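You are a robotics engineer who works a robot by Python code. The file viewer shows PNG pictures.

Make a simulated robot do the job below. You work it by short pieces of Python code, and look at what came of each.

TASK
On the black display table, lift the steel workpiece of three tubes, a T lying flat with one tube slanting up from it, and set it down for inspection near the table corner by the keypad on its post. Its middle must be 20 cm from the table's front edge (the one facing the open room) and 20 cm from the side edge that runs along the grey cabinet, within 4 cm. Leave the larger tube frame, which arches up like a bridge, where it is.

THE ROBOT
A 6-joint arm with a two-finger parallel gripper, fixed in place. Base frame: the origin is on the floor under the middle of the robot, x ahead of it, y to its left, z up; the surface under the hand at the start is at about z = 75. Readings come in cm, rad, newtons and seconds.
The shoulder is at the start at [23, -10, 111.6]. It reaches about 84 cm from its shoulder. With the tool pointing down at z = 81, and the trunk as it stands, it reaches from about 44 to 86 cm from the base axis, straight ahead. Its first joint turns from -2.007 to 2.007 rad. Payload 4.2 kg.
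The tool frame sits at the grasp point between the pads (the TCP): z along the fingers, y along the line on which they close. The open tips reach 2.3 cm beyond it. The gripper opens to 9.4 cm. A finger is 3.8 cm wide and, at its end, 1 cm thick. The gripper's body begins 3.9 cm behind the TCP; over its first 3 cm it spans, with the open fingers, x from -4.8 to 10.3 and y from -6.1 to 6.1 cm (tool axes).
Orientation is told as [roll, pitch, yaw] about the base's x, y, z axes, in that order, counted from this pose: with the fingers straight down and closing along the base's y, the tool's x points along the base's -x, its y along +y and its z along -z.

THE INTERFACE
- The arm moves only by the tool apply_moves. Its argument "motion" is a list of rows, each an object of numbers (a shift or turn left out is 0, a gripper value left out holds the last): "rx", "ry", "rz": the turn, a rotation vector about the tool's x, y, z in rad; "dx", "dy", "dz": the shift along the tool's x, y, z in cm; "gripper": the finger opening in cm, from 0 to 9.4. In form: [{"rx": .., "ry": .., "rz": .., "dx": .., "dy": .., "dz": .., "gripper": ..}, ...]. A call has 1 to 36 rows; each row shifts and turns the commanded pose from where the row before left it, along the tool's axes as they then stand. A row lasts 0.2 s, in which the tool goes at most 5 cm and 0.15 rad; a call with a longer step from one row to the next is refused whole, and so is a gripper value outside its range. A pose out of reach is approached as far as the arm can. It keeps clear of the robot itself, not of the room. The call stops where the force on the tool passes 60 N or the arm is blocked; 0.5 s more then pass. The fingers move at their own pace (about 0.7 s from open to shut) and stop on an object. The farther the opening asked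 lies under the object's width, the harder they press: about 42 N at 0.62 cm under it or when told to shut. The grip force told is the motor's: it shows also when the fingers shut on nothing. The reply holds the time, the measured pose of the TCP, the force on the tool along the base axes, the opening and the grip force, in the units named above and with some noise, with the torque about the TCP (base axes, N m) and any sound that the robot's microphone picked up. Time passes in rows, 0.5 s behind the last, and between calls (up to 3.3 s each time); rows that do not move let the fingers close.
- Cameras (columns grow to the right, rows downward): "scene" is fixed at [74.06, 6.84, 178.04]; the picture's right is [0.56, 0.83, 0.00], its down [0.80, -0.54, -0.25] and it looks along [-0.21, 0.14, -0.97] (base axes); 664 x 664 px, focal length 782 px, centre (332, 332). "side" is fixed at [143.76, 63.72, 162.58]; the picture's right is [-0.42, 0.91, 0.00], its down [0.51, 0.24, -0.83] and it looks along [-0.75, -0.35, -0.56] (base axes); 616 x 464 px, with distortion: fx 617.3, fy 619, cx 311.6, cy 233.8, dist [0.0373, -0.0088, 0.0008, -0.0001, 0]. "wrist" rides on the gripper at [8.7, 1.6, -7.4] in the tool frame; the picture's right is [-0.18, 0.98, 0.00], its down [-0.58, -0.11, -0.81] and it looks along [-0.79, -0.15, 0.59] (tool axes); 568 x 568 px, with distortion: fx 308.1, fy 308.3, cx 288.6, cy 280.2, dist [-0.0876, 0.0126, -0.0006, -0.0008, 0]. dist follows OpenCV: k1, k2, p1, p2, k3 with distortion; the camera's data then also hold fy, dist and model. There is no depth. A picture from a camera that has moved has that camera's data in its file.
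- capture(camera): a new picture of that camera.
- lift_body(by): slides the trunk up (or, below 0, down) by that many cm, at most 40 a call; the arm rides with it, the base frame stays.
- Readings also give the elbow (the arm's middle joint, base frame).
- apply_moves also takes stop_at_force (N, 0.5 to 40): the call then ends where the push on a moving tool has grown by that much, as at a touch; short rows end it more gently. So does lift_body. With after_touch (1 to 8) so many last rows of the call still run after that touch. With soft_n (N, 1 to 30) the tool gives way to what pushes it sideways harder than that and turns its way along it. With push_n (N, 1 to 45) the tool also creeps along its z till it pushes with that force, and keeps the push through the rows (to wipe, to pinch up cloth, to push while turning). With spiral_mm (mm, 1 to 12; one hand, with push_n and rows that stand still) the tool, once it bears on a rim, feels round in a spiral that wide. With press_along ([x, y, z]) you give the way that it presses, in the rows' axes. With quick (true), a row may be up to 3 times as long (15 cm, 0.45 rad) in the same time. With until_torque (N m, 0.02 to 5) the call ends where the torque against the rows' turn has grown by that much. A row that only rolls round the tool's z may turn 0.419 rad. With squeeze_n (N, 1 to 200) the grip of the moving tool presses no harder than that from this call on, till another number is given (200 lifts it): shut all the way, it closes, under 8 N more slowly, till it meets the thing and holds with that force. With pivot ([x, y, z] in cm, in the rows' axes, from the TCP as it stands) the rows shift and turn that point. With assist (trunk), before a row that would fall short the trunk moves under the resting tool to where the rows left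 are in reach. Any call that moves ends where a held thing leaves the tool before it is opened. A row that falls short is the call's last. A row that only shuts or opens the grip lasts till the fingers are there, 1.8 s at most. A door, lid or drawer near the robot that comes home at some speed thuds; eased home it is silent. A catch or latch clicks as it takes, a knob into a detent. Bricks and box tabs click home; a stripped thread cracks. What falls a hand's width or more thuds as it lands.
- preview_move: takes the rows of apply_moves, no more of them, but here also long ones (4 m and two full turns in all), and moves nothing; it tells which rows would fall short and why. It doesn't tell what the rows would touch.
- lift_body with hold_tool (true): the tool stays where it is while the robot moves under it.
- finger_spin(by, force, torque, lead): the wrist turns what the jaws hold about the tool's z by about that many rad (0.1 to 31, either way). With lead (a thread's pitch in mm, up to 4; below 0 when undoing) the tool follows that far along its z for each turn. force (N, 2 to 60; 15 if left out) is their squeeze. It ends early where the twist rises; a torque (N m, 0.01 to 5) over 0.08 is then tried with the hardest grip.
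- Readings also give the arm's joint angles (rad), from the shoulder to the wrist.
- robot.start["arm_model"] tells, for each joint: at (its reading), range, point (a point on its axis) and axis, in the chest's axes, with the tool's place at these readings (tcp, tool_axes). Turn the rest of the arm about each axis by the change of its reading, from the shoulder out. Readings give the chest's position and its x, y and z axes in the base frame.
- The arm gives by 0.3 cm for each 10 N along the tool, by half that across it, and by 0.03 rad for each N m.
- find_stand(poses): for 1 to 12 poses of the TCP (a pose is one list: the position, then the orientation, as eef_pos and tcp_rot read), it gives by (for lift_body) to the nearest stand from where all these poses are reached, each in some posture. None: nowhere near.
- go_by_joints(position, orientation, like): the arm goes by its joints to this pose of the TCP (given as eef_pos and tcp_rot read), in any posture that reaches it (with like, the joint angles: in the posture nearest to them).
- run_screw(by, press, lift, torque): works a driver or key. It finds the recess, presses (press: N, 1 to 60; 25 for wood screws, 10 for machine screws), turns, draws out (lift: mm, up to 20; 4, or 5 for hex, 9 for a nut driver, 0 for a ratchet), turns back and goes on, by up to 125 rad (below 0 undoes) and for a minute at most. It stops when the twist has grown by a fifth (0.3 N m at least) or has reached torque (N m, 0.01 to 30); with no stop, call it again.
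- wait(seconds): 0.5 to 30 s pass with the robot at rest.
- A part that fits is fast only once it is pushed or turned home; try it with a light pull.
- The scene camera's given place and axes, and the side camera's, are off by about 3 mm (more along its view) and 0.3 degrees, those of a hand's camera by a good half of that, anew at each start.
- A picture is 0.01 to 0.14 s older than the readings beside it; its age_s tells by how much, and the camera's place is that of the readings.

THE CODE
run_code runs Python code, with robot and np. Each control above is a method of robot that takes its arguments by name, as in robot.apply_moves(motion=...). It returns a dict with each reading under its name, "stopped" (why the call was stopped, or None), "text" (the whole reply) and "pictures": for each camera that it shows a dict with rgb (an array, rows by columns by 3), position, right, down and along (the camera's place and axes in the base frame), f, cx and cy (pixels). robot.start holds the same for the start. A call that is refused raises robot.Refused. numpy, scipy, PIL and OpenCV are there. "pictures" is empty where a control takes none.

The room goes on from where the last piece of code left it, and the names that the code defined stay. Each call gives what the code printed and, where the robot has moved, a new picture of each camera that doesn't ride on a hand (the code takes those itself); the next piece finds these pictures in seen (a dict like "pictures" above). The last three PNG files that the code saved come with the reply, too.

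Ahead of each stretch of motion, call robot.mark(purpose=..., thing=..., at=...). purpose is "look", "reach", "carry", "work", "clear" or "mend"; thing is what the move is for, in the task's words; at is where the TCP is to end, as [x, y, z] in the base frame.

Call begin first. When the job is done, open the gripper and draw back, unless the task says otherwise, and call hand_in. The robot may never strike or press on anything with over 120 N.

Request:
begin()

```text
The code runs in /workdir/runs/start0.
clock: 0.0
eef_pos: [60.17, 3.91, 108.07]
tcp_rot: [0.001, -0.001, 0.0]
force: [0.3, -0.7, 0.9]
ft_torque: [0.01, -0.02, -0.03]
gripper_width: 9.39
gripper_force: 0.2
joint angles: [-0.358, 0.312, 0.0, 1.991, 0.0, 0.84, 0.358]
elbow: [36.34, -5.13, 143.79]
trunk travel left (down, up): [-71.1, 27.9]
chest position: [23.08, 0.05, 111.69]
chest axes: [[1.0, -0.0002, -0.0001], [0.0002, 1.0, 0.0], [0.0001, 0.0, 1.0]]
at 0 s; pictures: scene, side
```

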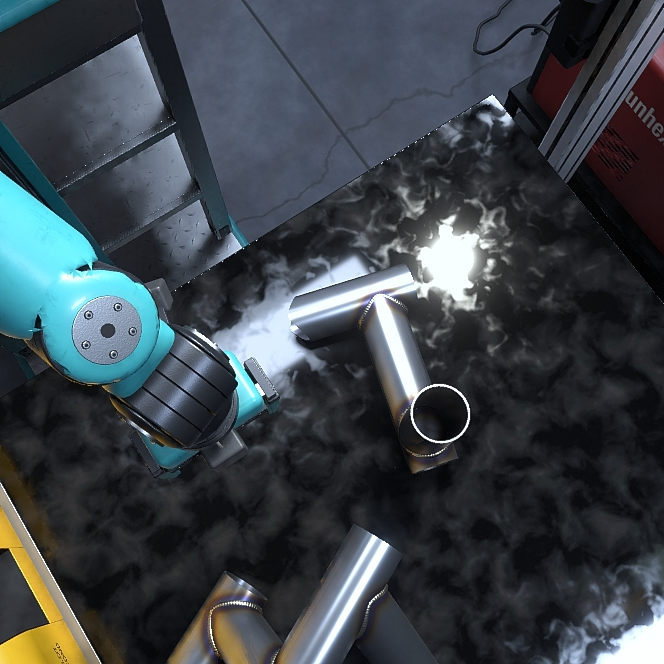

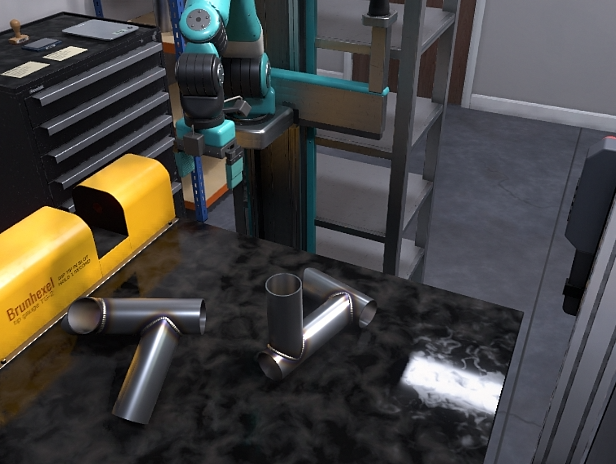

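```python
from PIL import Image
import cv2, json
S=robot.start
print({k:(v if k not in('pictures',) else None) for k,v in S.items()})
for k,p in S['pictures'].items():
    print(k,{a:b for a,b in p.items() if a!='rgb'})
w=robot.capture(camera='wrist')
print(w['text'])
pw0=w['pictures']['wrist']
print({a:b for a,b in pw0.items() if a!='rgb'})
def up(p,name,box=None,s=2,g=1.0):
    im=Image.fromarray(p['rgb'] if isinstance(p,dict) else p)
    if box: im=im.crop(box)
    im=im.resize((int(im.width*s),int(im.height*s)),Image.BICUBIC)
    if g!=1: im=Image.fromarray((255*(np.array(im)/255.)**g).astype(np.uint8))
    im.save(name)
up(S['pictures']['scene'],'scene.png',s=2,g=0.7)
up(S['pictures']['side'],'side.png',s=2,g=0.7)
up(pw0,'wrist.png',s=2,g=0.7)
```

```text
{'stopped': None, 'text': 'clock: 0.0\neef_pos: [60.17, 3.91, 108.07]\ntcp_rot: [0.001, -0.001, 0.0]\nforce: [0.3, -0.7, 0.9]\nft_torque: [0.01, -0.02, -0.03]\ngripper_width: 9.39\ngripper_force: 0.2\njoint angles: [-0.358, 0.312, 0.0, 1.991, 0.0, 0.84, 0.358]\nelbow: [36.34, -5.13, 143.79]\ntrunk travel left (down, up): [-71.1, 27.9]\nchest position: [23.08, 0.05, 111.69]\nchest axes: [[1.0, -0.0002, -0.0001], [0.0002, 1.0, 0.0], [0.0001, 0.0, 1.0]]', 'clock': 0.0, 'eef_pos': [60.17, 3.91, 108.07], 'tcp_rot': [0.001, -0.001, 0.0], 'force': [0.3, -0.7, 0.9], 'ft_torque': [0.01, -0.02, -0.03], 'gripper_width': 9.39, 'gripper_force': 0.2, 'joint angles': [-0.358, 0.312, 0.0, 1.991, 0.0, 0.84, 0.358], 'elbow': [36.34, -5.13, 143.79], 'trunk travel left (down, up)': [-71.1, 27.9], 'chest position': [23.08, 0.05, 111.69], 'chest axes': [[1.0, -0.0002, -0.0001], [0.0002, 1.0, 0.0], [0.0001, 0.0, 1.0]], 'pictures': None, 'arm_model': {'at': [-0.35779, 0.31154, 0.0, 1.99107, 0.0, 0.83881, 0.35797], 'range': [[-1.95477, 1.95477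], [-0.31416, 2.70526], [0.0, 0.0], [0.03491, 2.56563], [-1.46608, 1.46608], [-2.00713, 2.00713], [-3.00197, 3.00197]], 'point': [[-0.01, -10.0, -9.99], [-0.01, -10.0, 0.01], [3.01, -8.87, 10.0], [13.29, -5.02, 32.18], [31.89, 1.93, 19.25], [37.19, 3.91, 14.17], [37.19, 3.91, 7.17]], 'axis': [[0.0001, 0.0, -1.0], [-0.3501, 0.9367, -0.0001], [0.0, 0.0, 0.0], [-0.3501, 0.9367, -0.0001], [-0.626, -0.234, -0.7439], [-0.3502, 0.9367, 0.0], [0.0, 0.0, -1.0]], 'slides': [False, False, False, False, False, False, False], 'tcp': [37.19, 3.91, -3.53], 'tool_axes': [[-1.0, 0.0002, 0.0], [0.0002, 1.0, 0.0], [0.0, 0.0, -1.0]]}}
scene {'position': array([ 74.06,   6.84, 178.04]), 'right': array([0.56  , 0.8285, 0.    ]), 'down': array([ 0.8012, -0.5415, -0.2547]), 'along': array([-0.2111,  0.1427, -0.967 ]), 'f': 781.5, 'cx': 332.0, 'cy': 332.0, 'age_s': 0.081}
wrist {'position': array([ 51.62,   5.49, 115.63]), 'right': array([0.1831, 0.9831, 0.0012]), 'down': array([ 0.5823, -0.1094,  0.8056]), 'along': array([ 0.7921, -0.1468, -0.5925]), 'f': 308.1, 'cx': 288.6, 'cy': 280.2, 'fy': 308.3, 'dist': array([-0.0876,  0.0126, -0.0006, -0.0008,  0.    ]), 'model': 'radial', 'age_s': 0.055}
side {'position': array([143.76,  63.72, 162.58]), 'right': array([-0.4227,  0.9063,  0.    ]), 'down': array([ 0.5092,  0.2375, -0.8273]), 'along': array([-0.7497, -0.3497, -0.5618]), 'f': 617.3, 'cx': 311.6, 'cy': 233.8, 'fy': 619.0, 'dist': array([ 0.0373, -0.0088,  0.0008, -0.0001,  0.    ]), 'model': 'radial', 'age_s': 0.089}
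taken
{'position': array([ 51.62,   5.49, 115.63]), 'right': array([0.1831, 0.9831, 0.0012]), 'down': array([ 0.5823, -0.1094,  0.8056]), 'along': array([ 0.7921, -0.1468, -0.5925]), 'f': 308.1, 'cx': 288.6, 'cy': 280.2, 'fy': 308.3, 'dist': array([-0.0876,  0.0126, -0.0006, -0.0008,  0.    ]), 'model': 'radial', 'age_s': 0.055}
at 0 s; pictures: scene.png, side.png, wrist.png
```

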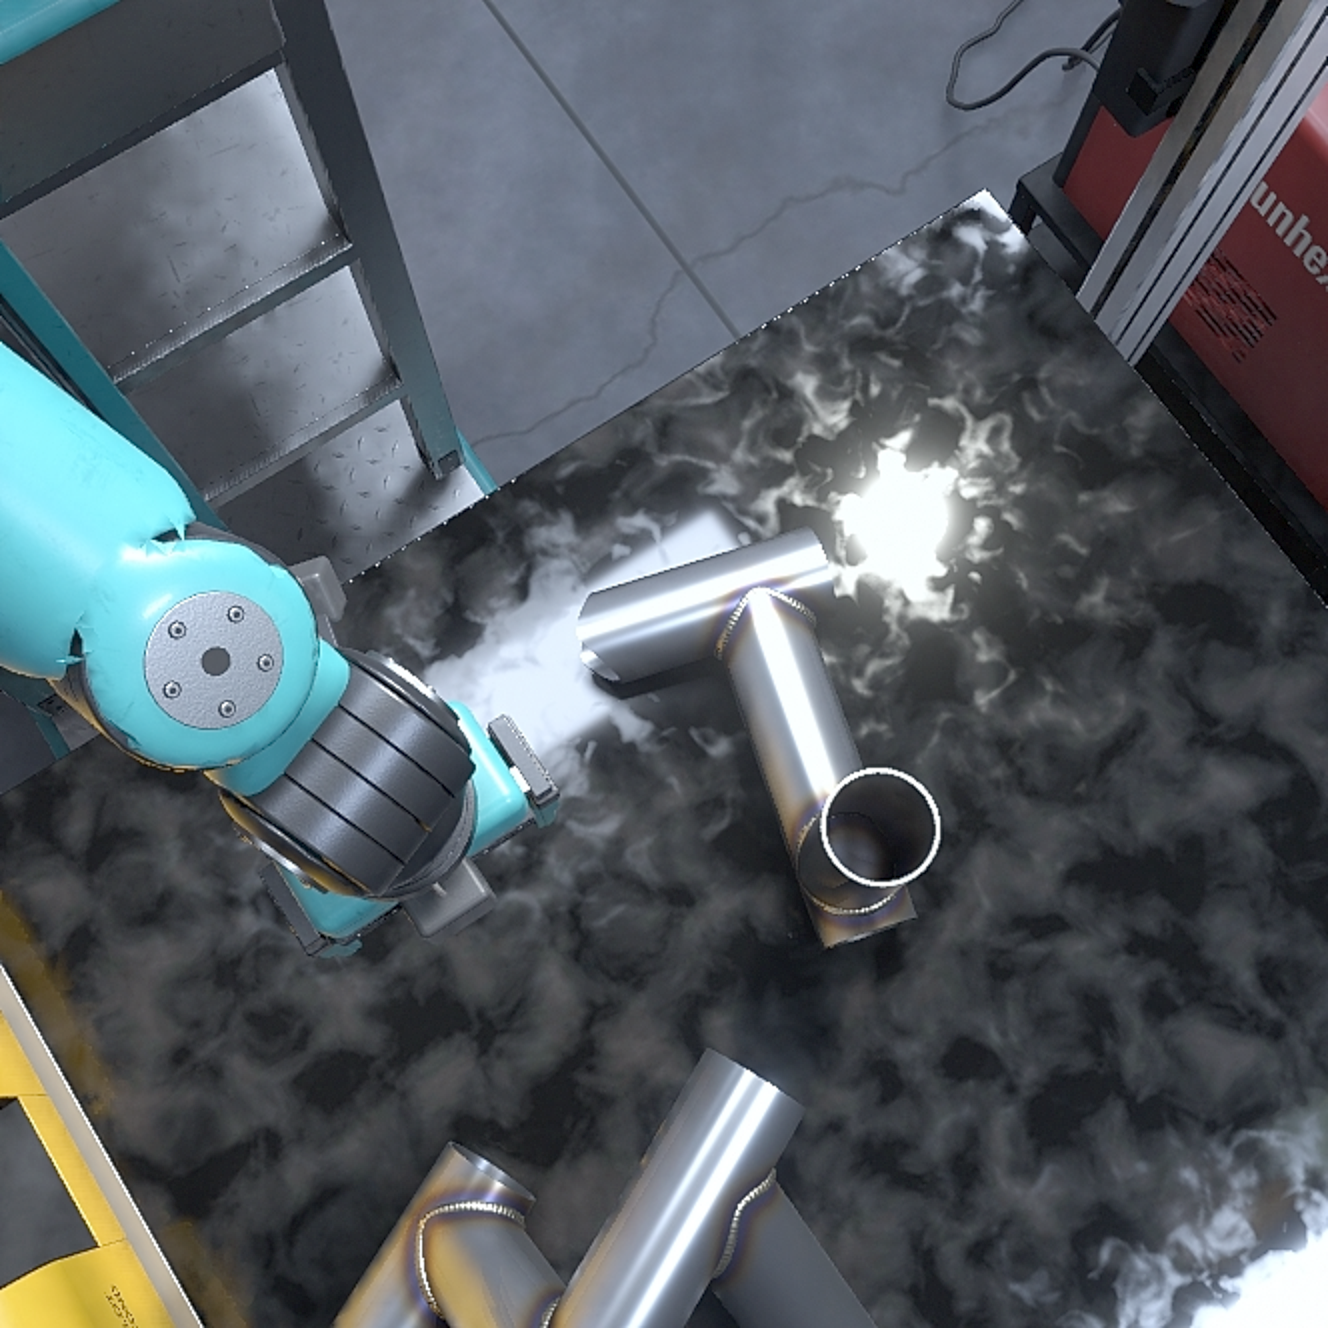

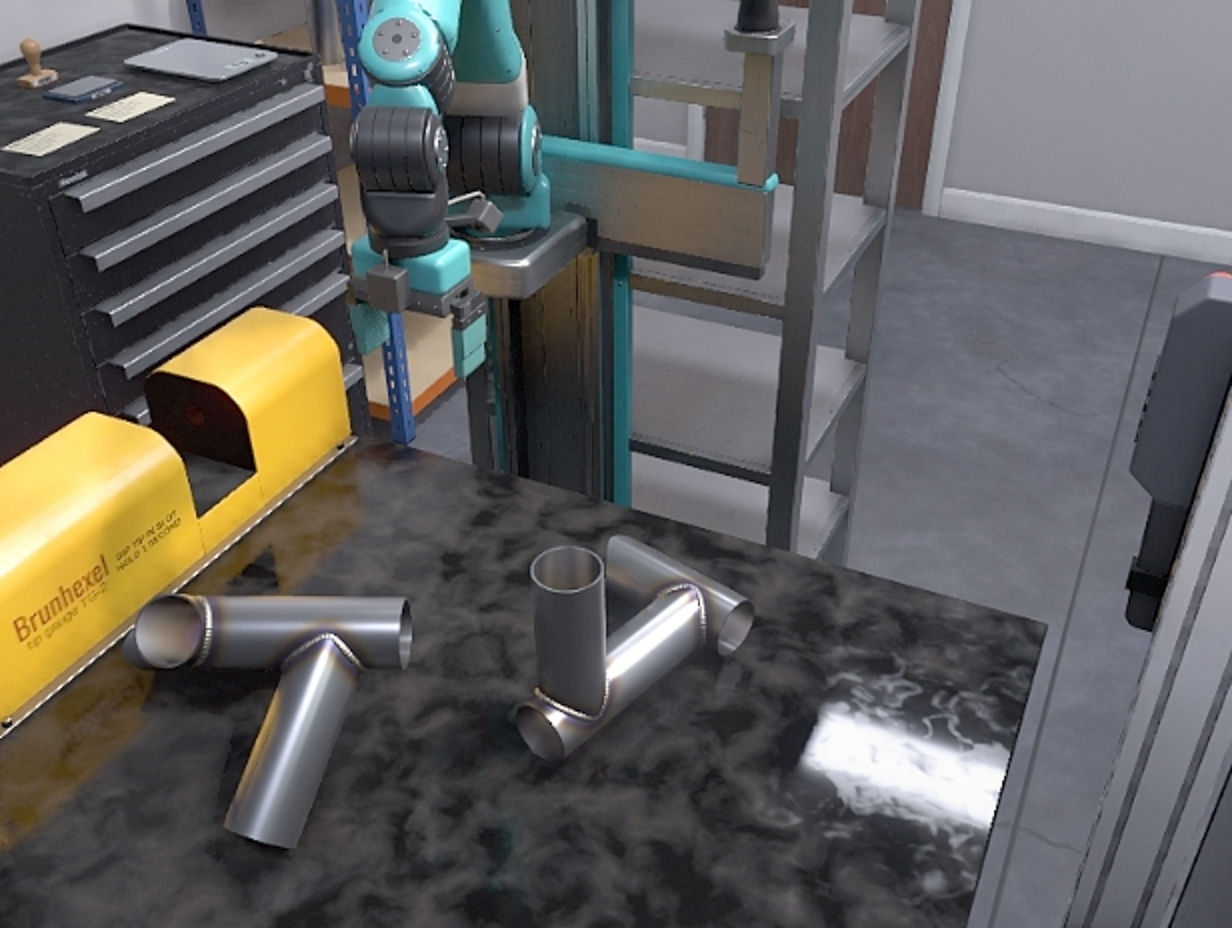

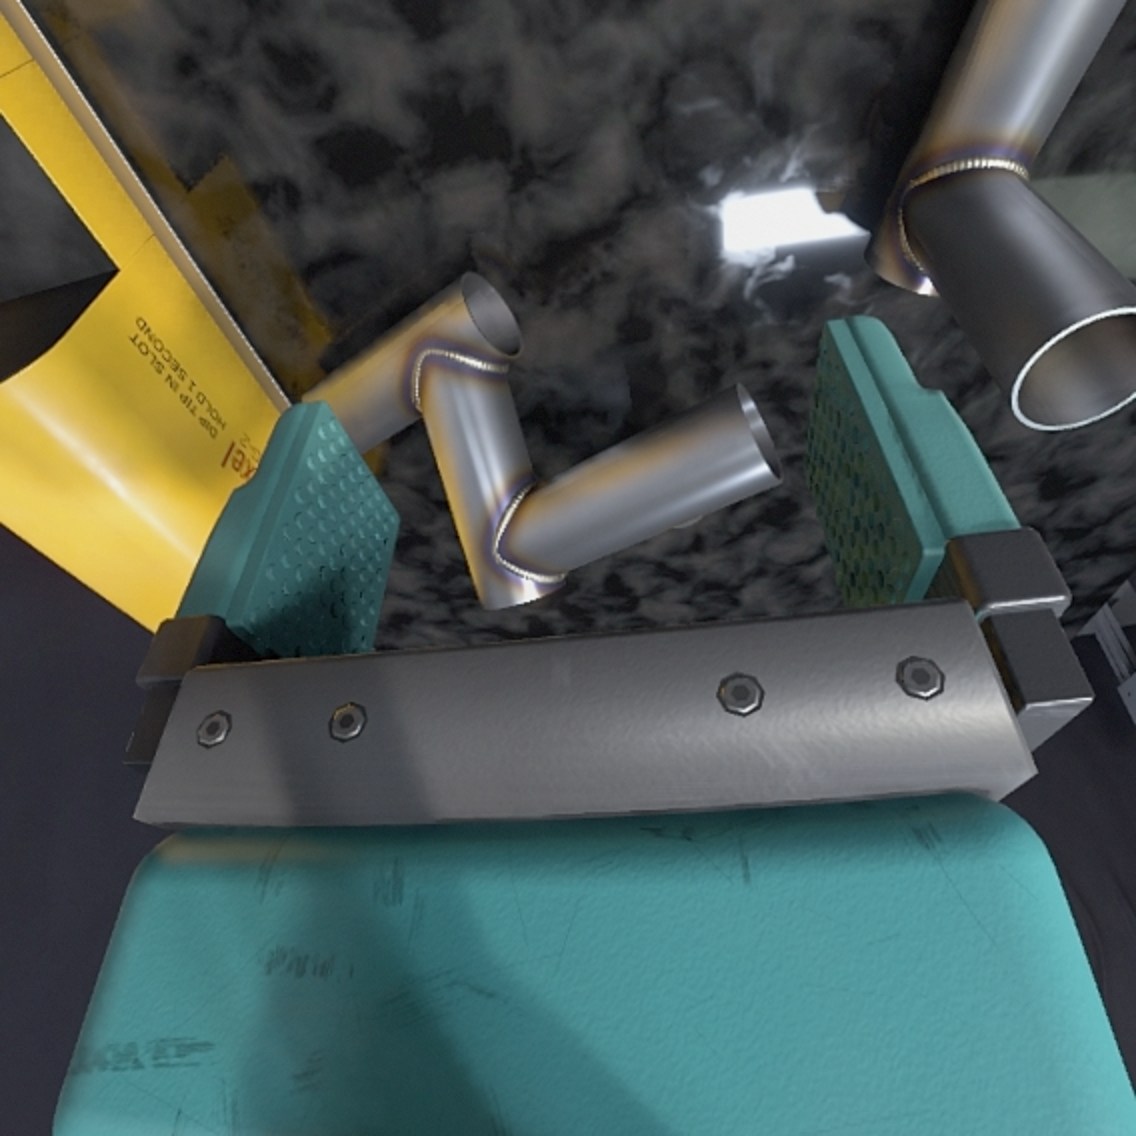

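```python
def K(p):
    return np.array([[p['f'],0,p['cx']],[0,p.get('fy',p['f']),p['cy']],[0,0,1.]])
def Rm(p): return np.array([p['right'],p['down'],p['along']])
def ray(p,u,v):
    d=np.array(p.get('dist',np.zeros(5)),float)
    n=cv2.undistortPoints(np.array([[[u,v]]],float),K(p),d)[0,0]
    r=Rm(p).T@np.array([n[0],n[1],1]); return np.array(p['position'],float),r/np.linalg.norm(r)
def onz(p,u,v,z):
    o,r=ray(p,u,v); return o+r*(z-o[2])/r[2]
def proj(p,X):
    X=np.atleast_2d(np.array(X,float)); c=(X-p['position'])@Rm(p).T
    d=np.array(p.get('dist',np.zeros(5)),float)
    return cv2.projectPoints(c,np.zeros(3),np.zeros(3),K(p),d)[0][:,0]
def tri(*obs):
    A=np.zeros((3,3));b=np.zeros(3);L=[]
    for p,u,v in obs:
        o,r=ray(p,u,v);M=np.eye(3)-np.outer(r,r);A+=M;b+=M@o;L.append((M,o))
    X=np.linalg.solve(A,b);return X,[np.linalg.norm(M@(X-o)) for M,o in L]
sc=S['pictures']['scene'];sd=S['pictures']['side']
np.set_printoptions(precision=2,suppress=True)
print('corner',tri((sc,492.5,94.5),(sd,523,312)))
for uv in [(492.5,94.5),(370,168),(250,243),(175,290),(0,397)]: print('front sc',onz(sc,*uv,75))
for uv in [(565,181),(620,249),(663,303)]: print('side sc',onz(sc,*uv,75))
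for uv in [(523,312),(400,277),(310,252),(205,223)]: print('front sd',onz(sd,*uv,75))
for uv in [(505,380),(484,463)]: print('side sd',onz(sd,*uv,75))
up(sd,'a.png',(470,100,616,464),4,0.6)
up(sc,'b.png',(440,0,664,320),4,0.6)
up(sc,'c.png',(270,240,500,490),5,0.7)
```

```text
corner (array([34.67, 62.22, 74.99]), [np.float64(0.07745727681256294), np.float64(0.0774572768125808)])
front sc [34.73 62.14 75.  ]
front sc [34.36 40.3  75.  ]
front sc [34.39 19.74 75.  ]
front sc [34.43  7.42 75.  ]
front sc [ 34.19 -19.68  75.  ]
side sc [51.72 62.34 75.  ]
side sc [64.21 62.26 75.  ]
side sc [73.67 62.12 75.  ]
front sd [34.59 62.27 75.  ]
front sd [34.23 34.95 75.  ]
front sd [34.14 12.16 75.  ]
front sd [ 34.05 -17.91  75.  ]
side sd [55.5  62.37 75.  ]
side sd [74.97 62.57 75.  ]
at 0 s; pictures: a.png, b.png, c.png
```

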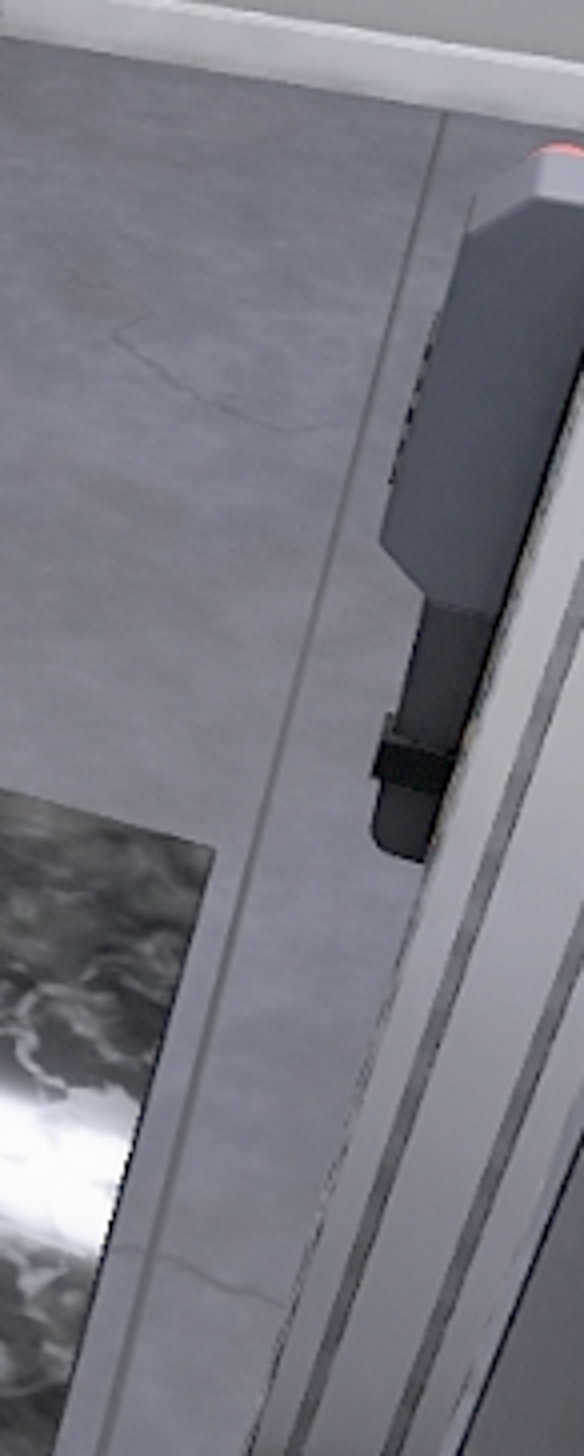

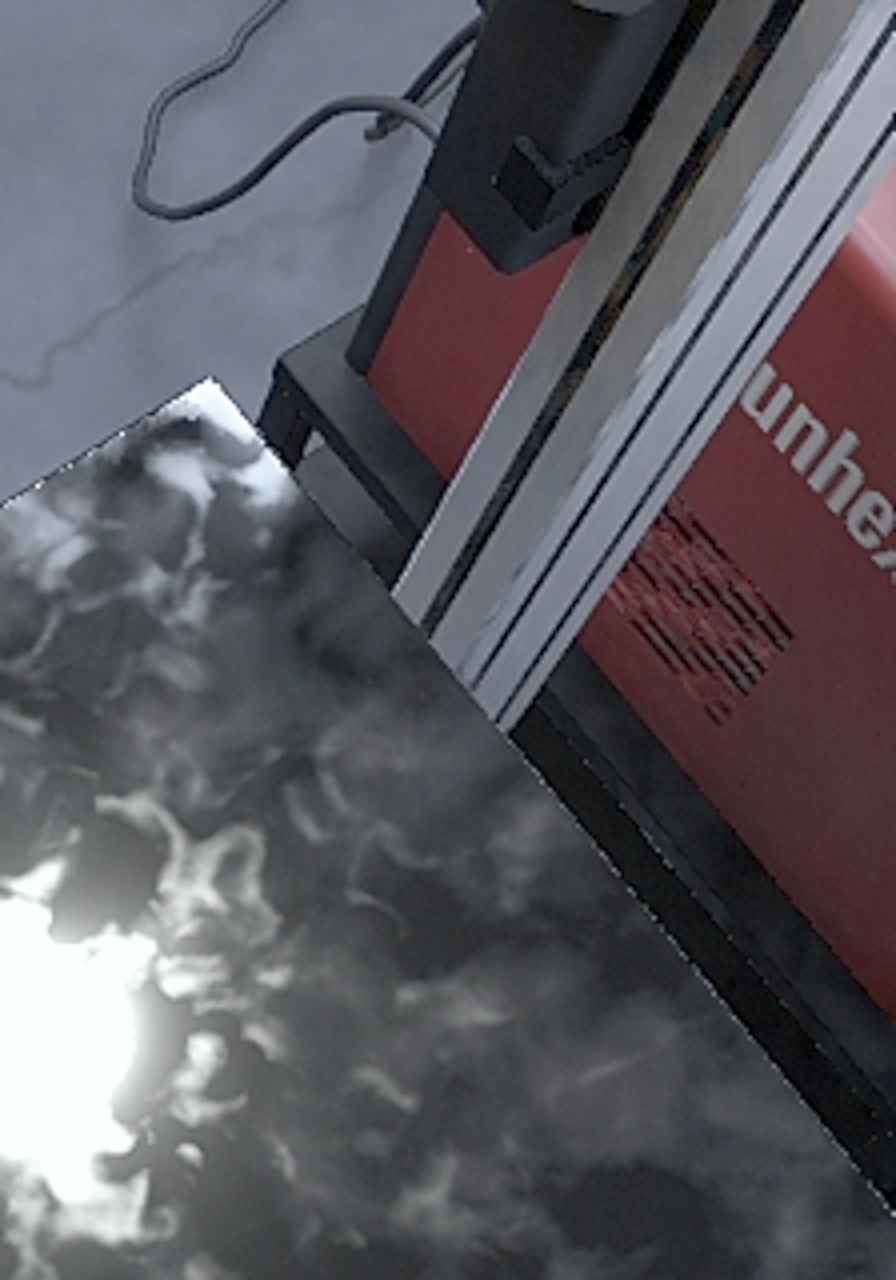

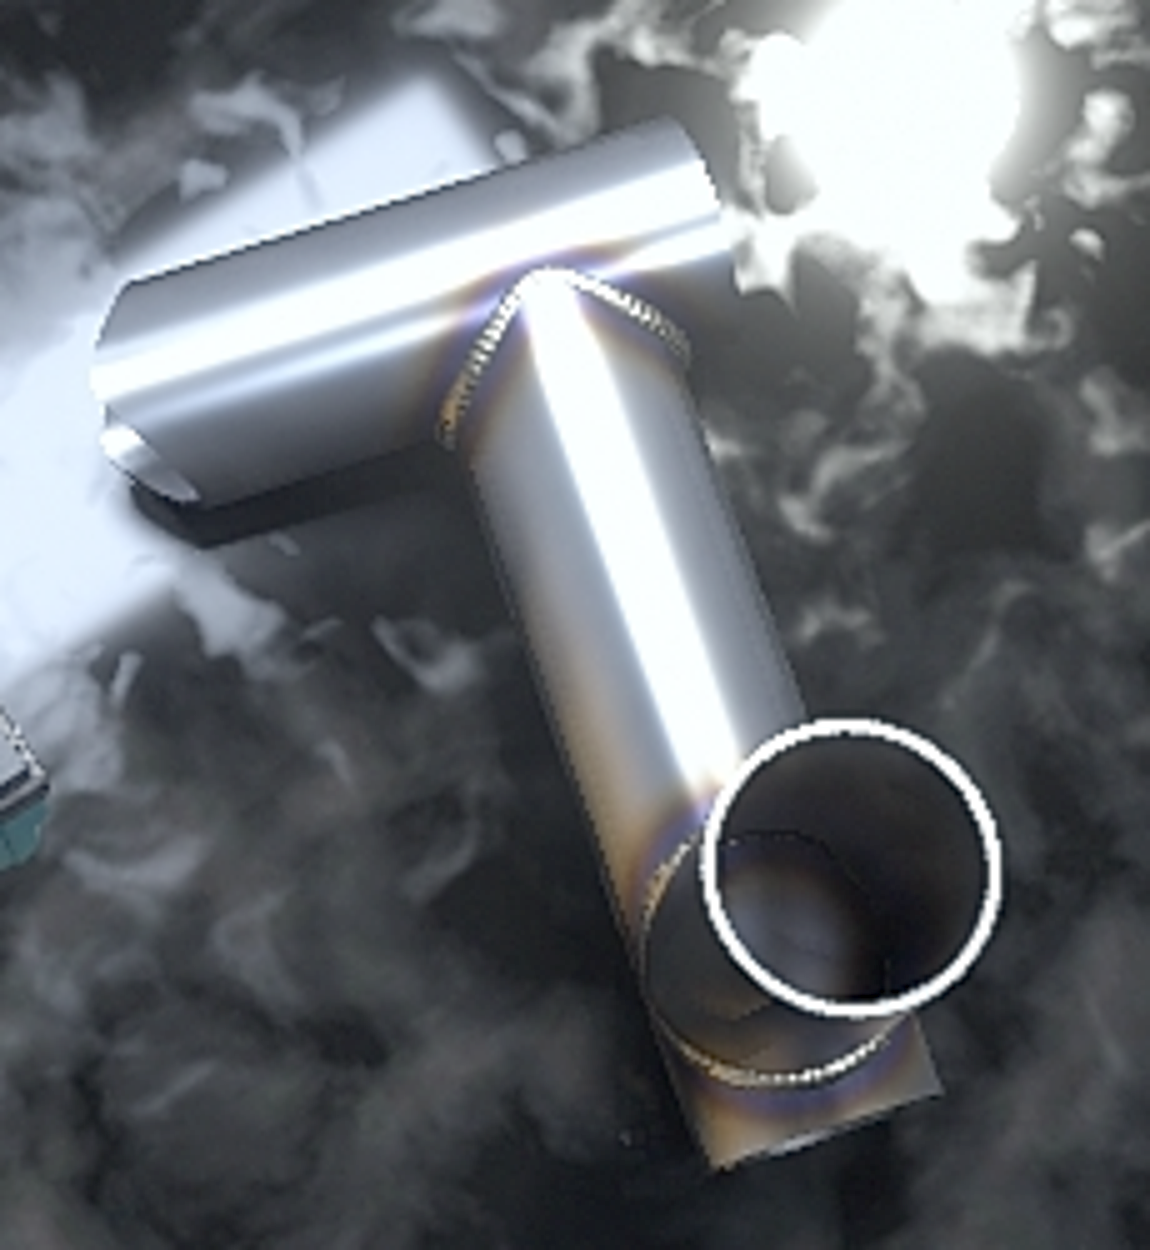

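```python
print('keypad clip',tri((sc,440+545/4,190/4),(sd,470+400/4,100+765/4)))
print('keypad bottom',tri((sc,440+510/4,272/4),(sd,470+385/4,100+850/4)))
for z in (0,40,75,100,120):
    print(z,'post sd',onz(sd,533,463,z),onz(sd,590,463,z),onz(sd,612,455,z),'post sc',onz(sc,538,148,z),onz(sc,567,183,z))
print('drawer cab',[onz(sd,160,28,z) for z in (90,100,110)])
up(sd,'a.png',(240,250,400,400),7,0.7)
up(pw0,'b.png',(400,0,568,230),5,0.7)
up(pw0,'c.png',(400,200,568,568),3,0.45)
```

```text
keypad clip (array([39.8 , 69.42, 86.94]), [np.float64(0.1697605529639421), np.float64(0.1697605529639524)])
keypad bottom (array([39.75, 69.88, 81.75]), [np.float64(0.15064598406903174), np.float64(0.15064598406901664)])
0 post sd [ 9.71 74.87  0.  ] [ 2.32 90.26  0.  ] [-3.54 96.03  0.  ] post sc [ 24.57 102.74   0.  ] [ 36.17 102.81   0.  ]
40 post sd [42.69 72.13 40.  ] [37.12 83.73 40.  ] [32.7  88.08 40.  ] post sc [35.69 81.2  40.  ] [44.68 81.25 40.  ]
75 post sd [71.55 69.73 75.  ] [67.57 78.02 75.  ] [64.41 81.13 75.  ] post sc [45.42 62.34 75.  ] [52.13 62.38 75.  ]
100 post sd [ 92.16  68.01 100.  ] [ 89.32  73.94 100.  ] [ 87.06  76.16 100.  ] post sc [ 52.37  48.88 100.  ] [ 57.45  48.91 100.  ]
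120 post sd [108.65  66.64 120.  ] [106.72  70.67 120.  ] [105.18  72.18 120.  ] post sc [ 57.93  38.1  120.  ] [ 61.71  38.13 120.  ]
drawer cab [array([-61.49, -99.89,  90.  ]), array([-33.21, -77.35, 100.  ]), array([ -4.93, -54.81, 110.  ])]
at 0 s; pictures: a.png, b.png, c.png
```

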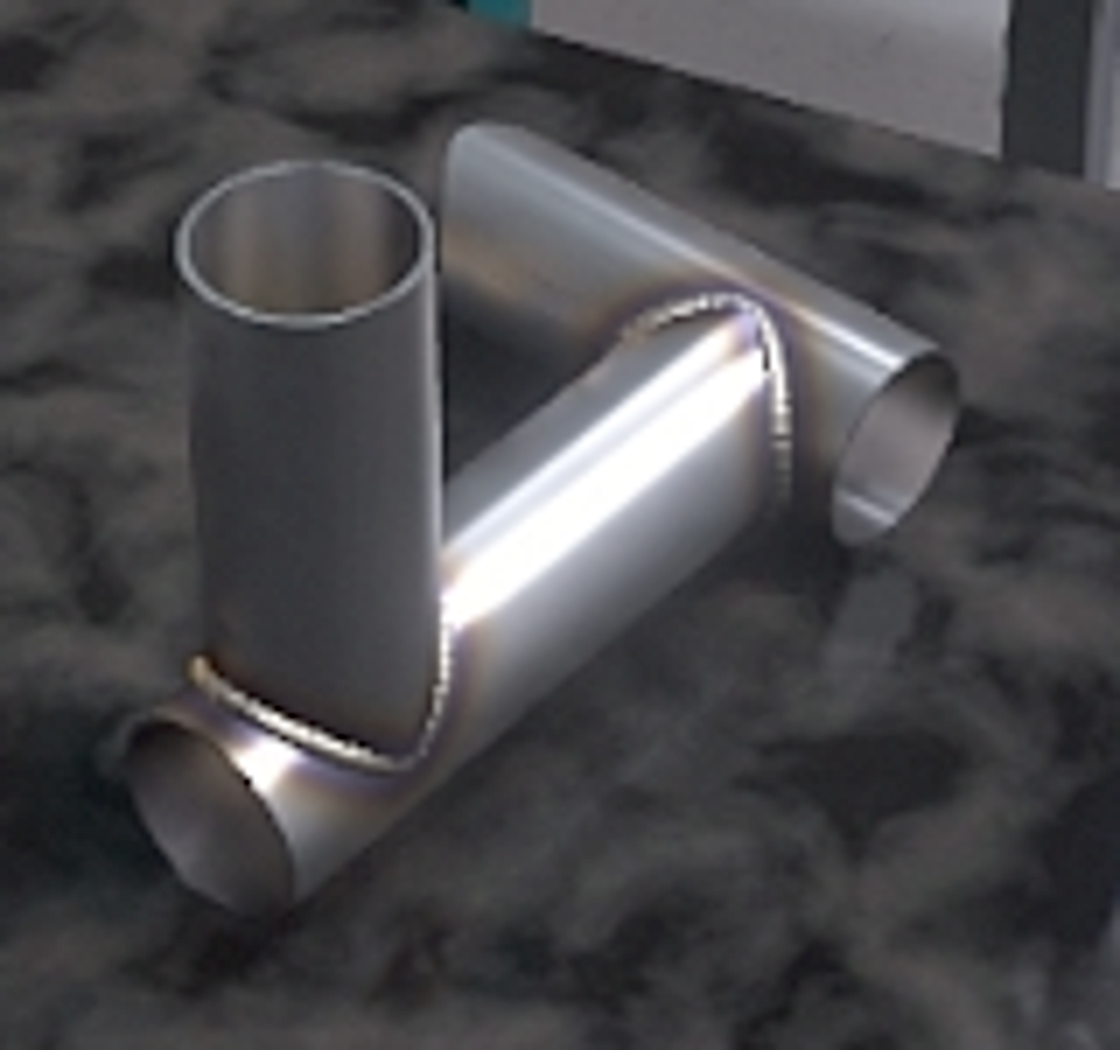

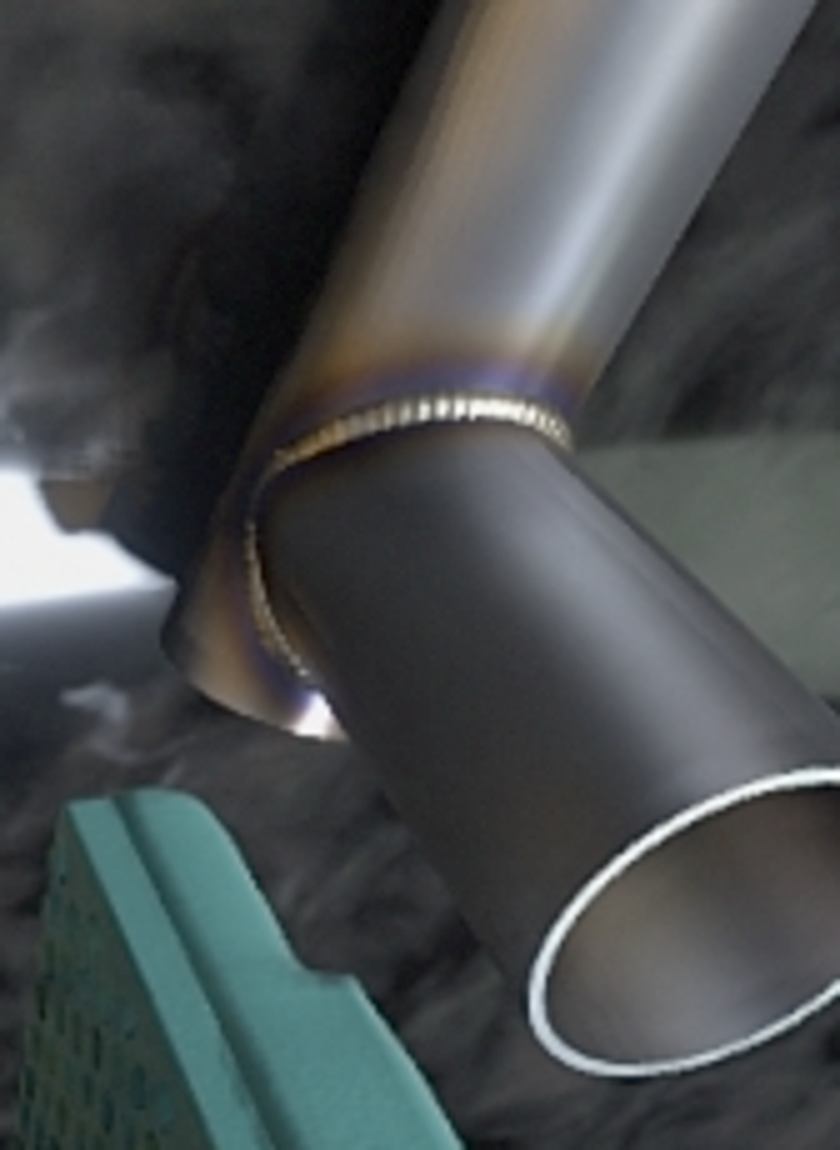

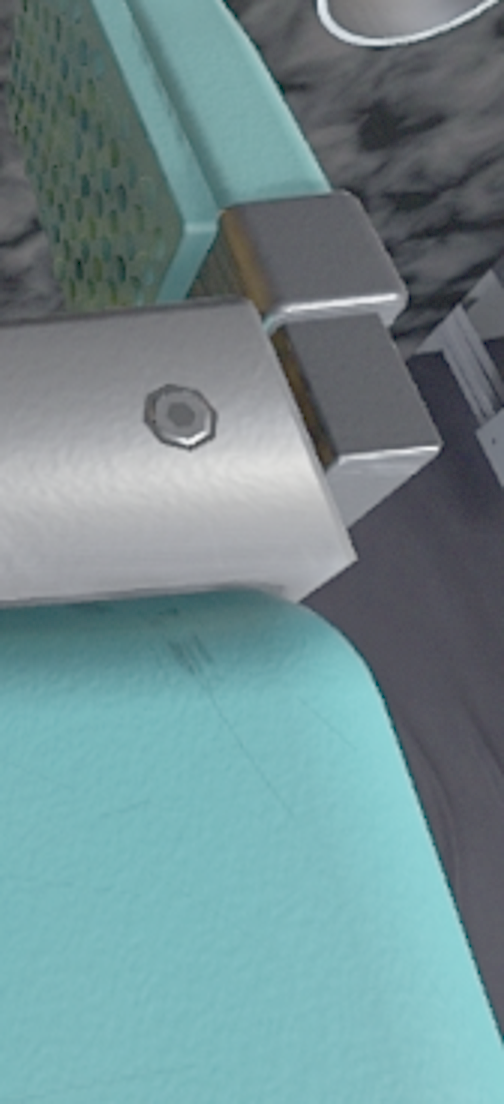

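```python
fs=lambda x,y:(270+x/5-0.4,240+y/5-0.4)
fd=lambda x,y:(240+x/7-0.43,250+y/7-0.43)
fw=lambda x,y:(400+x/5-0.4,y/5-0.4)
print('rim',tri((sc,*fs(851,868)),(sd,*fd(305,243))))
print('stem end',tri((sc,*fs(828,1130)),(sd,*fd(208,818))))
print('bar end',tri((sc,*fs(712,225)),(sd,*fd(895,447))))
print('weld top',tri((sc,*fs(550,272)),(sd,*fd(735,298))))
from scipy.optimize import least_squares
def lined(o,r,a,d):
    n=np.cross(r,d);n/=np.linalg.norm(n);return abs(n@(o-a))
def fitc(obs,a0,b0,r0=3,fixr=None):
    rays=[ray(p,*uv) for p,uv in obs]
    a0=np.array(a0,float);b0=np.array(b0,float);d0=(b0-a0)/np.linalg.norm(b0-a0)
    def f(x):
        a=x[:3];b=x[3:6];d=(b-a)/np.linalg.norm(b-a)
        return [lined(o,r,a,d)-x[6] for o,r in rays]+[(a-a0)@d0,(b-b0)@d0]
    s=least_squares(f,np.r_[a0,b0,r0]);return s.x,s.fun
stem=[(sc,fs(*q)) for q in [(470,480),(550,700),(630,925),(712,1168),(690,390),(750,555),(805,705),(940,1088)]]+[(sd,fd(*q)) for q in [(450,478),(600,365),(350,865),(550,700),(760,535)]]+[(pw0,fw(*q)) for q in [(440,5),(330,260),(170,620),(810,15),(700,205),(590,390)]]
print(fitc(stem,(53,29,78),(76,21,78)))
bar=[(sc,fs(*q)) for q in [(135,283),(400,198),(665,117),(215,505),(430,443)]]+[(sd,fd(*q)) for q in [(520,133),(700,228),(930,347),(450,280),(570,360),(845,535)]]
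print(fitc(bar,(50,15,78),(53,36,78)))
upr=[(sd,fd(*q)) for q in [(180,280),(192,480),(202,650),(437,260),(441,450),(443,590)]]+[(pw0,fw(*q)) for q in [(340,730),(480,960),(590,470),(820,715)]]+[(sc,fs(*q)) for q in [(735,775),(965,965)]]
print(fitc(upr,(72,22,78),(74,22,95)))
```

```text
rim (array([69.79, 23.68, 94.95]), [np.float64(0.065566956538984), np.float64(0.06556695653898614)])
stem end (array([74.03, 22.58, 78.41]), [np.float64(0.013943244810177377), np.float64(0.013943244810175733)])
bar end (array([52.97, 33.97, 78.69]), [np.float64(0.06967374766260029), np.float64(0.06967374766260344)])
weld top (array([52.47, 28.74, 82.1 ]), [np.float64(0.18431881431295338), np.float64(0.18431881431296476)])
(array([52.94, 28.82, 78.38, 76.37, 22.05, 78.95,  3.16]), array([ 0.18,  0.1 ,  0.06,  0.13, -0.24, -0.25, -0.25, -0.39,  0.03,
        0.08,  0.27,  0.2 ,  0.3 , -0.27, -0.26, -0.18,  0.23,  0.19,
        0.08, -0.  ,  0.  ]))
(array([48.05, 15.28, 79.82, 53.13, 35.98, 78.17,  2.9 ]), array([ 0.24,  0.21,  0.08,  0.13,  0.39, -0.41, -0.21,  0.08, -0.41,
       -0.19,  0.08, -0.  ,  0.  ]))
(array([67.02, 22.44, 78.59, 76.76, 27.59, 94.68,  2.87]), array([-0.39, -0.  ,  0.46, -0.26,  0.04,  0.31,  0.17, -0.24,  0.28,
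        1.56,  0.67, -2.59, -0.  ,  0.  ]))
at 0 s; pictures: none, as the robot has not moved
```

```python
def circ(c,d,r,n=60):
    d=d/np.linalg.norm(d);e=np.cross(d,[0.3,0.1,1]);e/=np.linalg.norm(e);g=np.cross(d,e)
    t=np.linspace(0,2*np.pi,n);return c+r*(np.outer(np.cos(t),e)+np.outer(np.sin(t),g))
def overlay(p,cyls,name,box,s,g=0.6,pts=()):
    im=Image.fromarray(p['rgb']).crop(box);im=im.resize((im.width*s,im.height*s),Image.BICUBIC)
    im=(255*(np.array(im)/255.)**g).astype(np.uint8).copy()
    T=lambda X:((proj(p,X)-box[:2]+0.5)*s-0.5).round().astype(np.int32)
    for a,b,r in cyls:
        a=np.array(a,float);b=np.array(b,float);d=(b-a)/np.linalg.norm(b-a)
        for c in (a,b): cv2.polylines(im,[T(circ(c,d,r))],True,(0,255,0),1)
        v=p['position']-a;v=v-d*(v@d);D=np.linalg.norm(v);v/=D;n=np.cross(d,v)
        for sg in (1,-1):
            off=r*(v*r/D+sg*n*np.sqrt(1-(r/D)**2))
            cv2.polylines(im,[T(np.linspace(a+off,b+off,12))],False,(255,0,0),1)
    for X in pts: cv2.circle(im,tuple(int(i) for i in T(X)[0]),5,(255,0,255),-1)
    Image.fromarray(im).save(name)
cy=[((51.7,28.9,79.0),(74.03,22.58,78.41),3.0),((52.97,33.97,78.69),(48.0,15.5,80),3.0),((69.3,23.9,78.5),(69.79,23.68,94.95),3.15)]
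overlay(sc,cy,'a.png',(270,240,500,490),5)
overlay(sd,cy,'b.png',(240,250,400,400),7)
overlay(pw0,[cy[0],cy[2]],'c.png',(400,0,568,230),5)
```

```text
at 0 s; pictures: a.png, b.png, c.png
```

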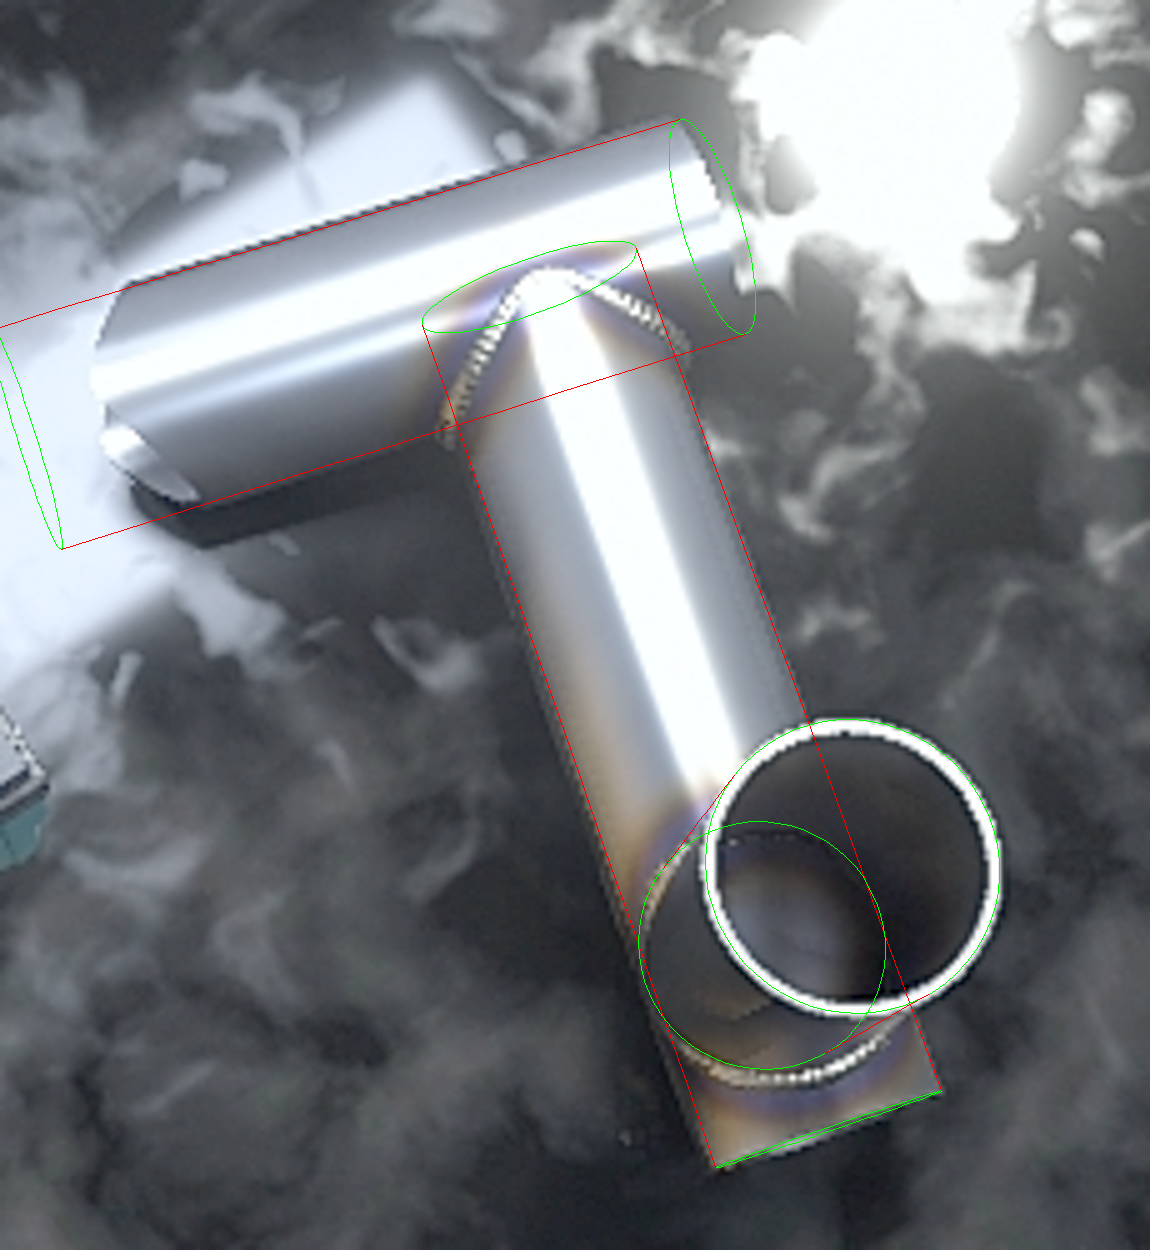

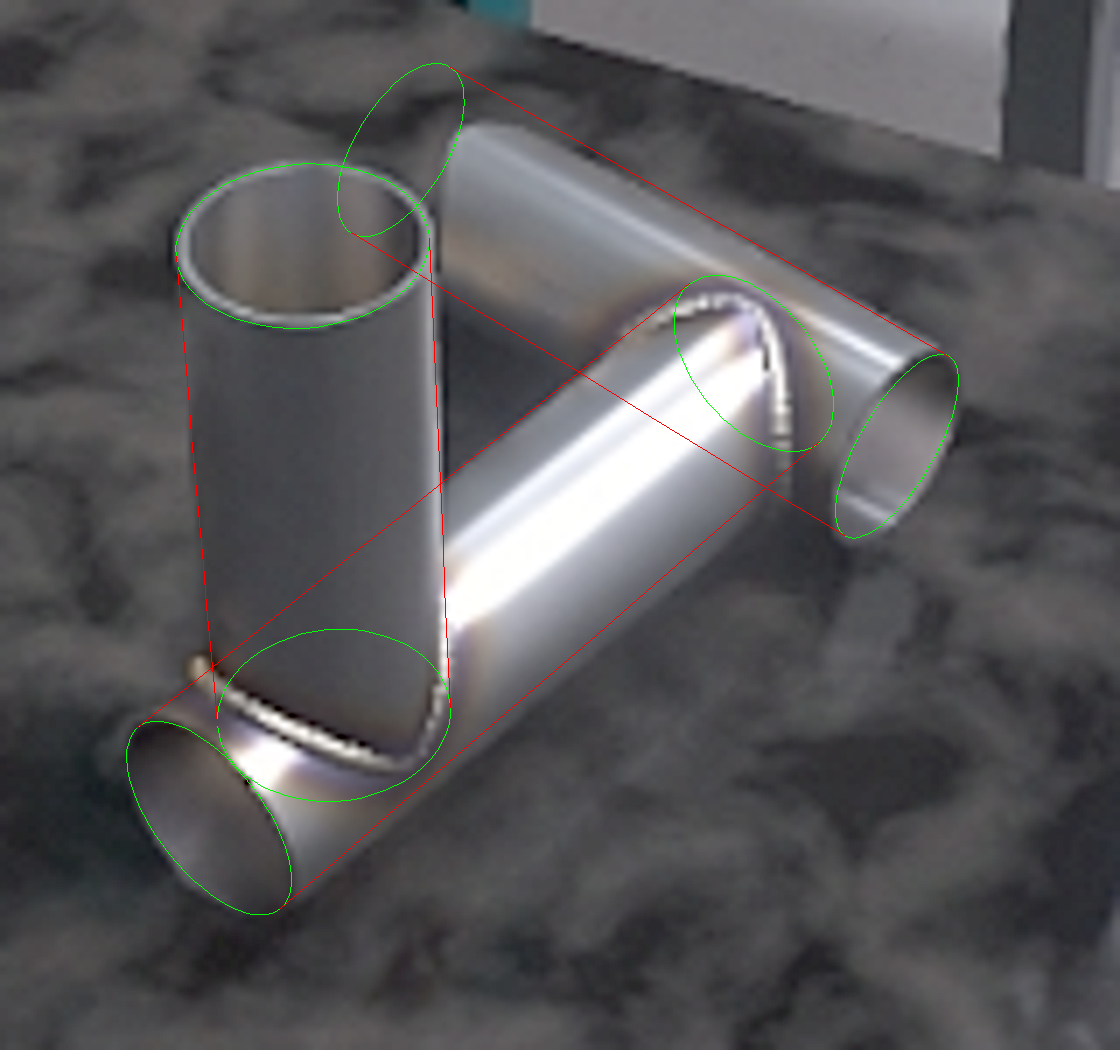

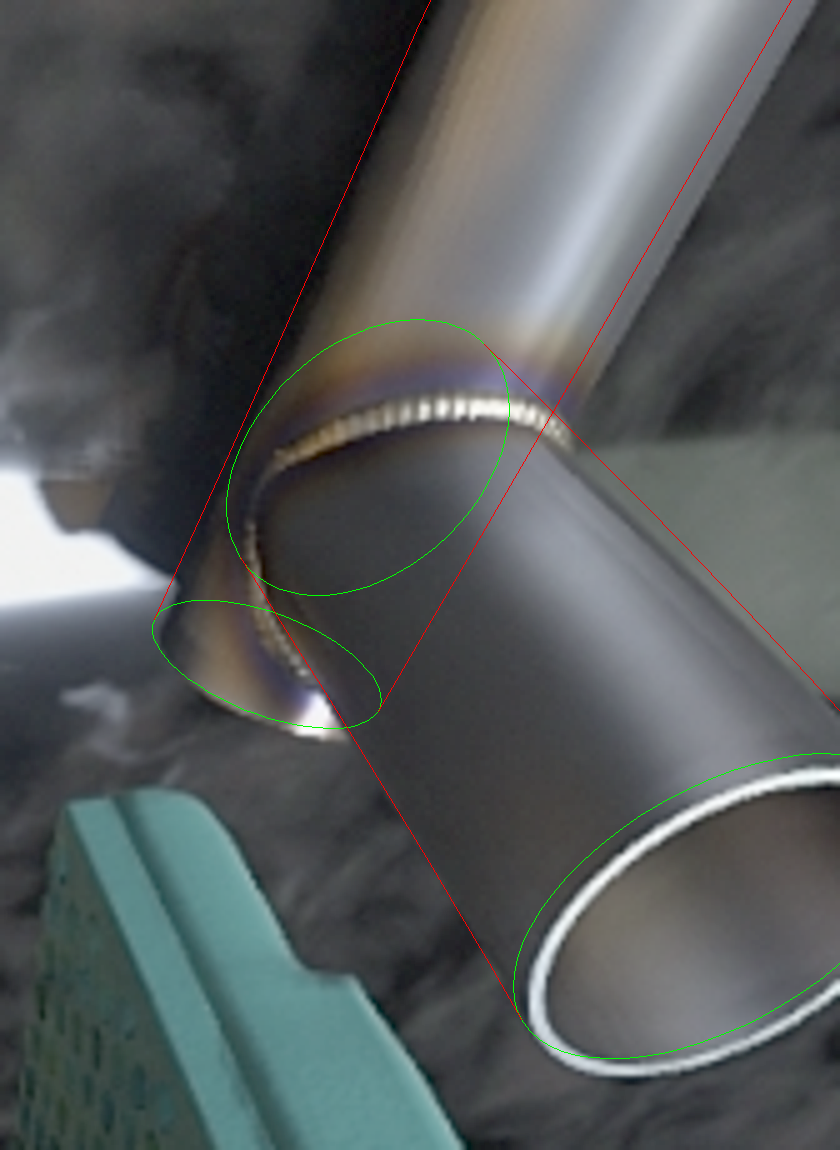

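```python
t0=np.array(S['eef_pos']);ax5=np.array([-0.3502,0.9367,0])
j5=t0+[0,0,17.7]
hc=[(j5-4*ax5,j5+4*ax5,5.0),(t0+[0,0,10.7],t0+[0,0,13],4.5)]
pts=[t0,t0+[4.8,0,3.9],t0+[4.8,0,6.9],t0+[-8.7,1.6,7.4],t0+[0,6.1,3.9],t0+[0,-6.1,3.9]]
overlay(sc,hc,'a.png',(60,260,300,500),5,pts=pts)
overlay(sd,hc,'b.png',(150,30,290,200),7,pts=pts)
```

```text
at 0 s; pictures: a.png, b.png
```

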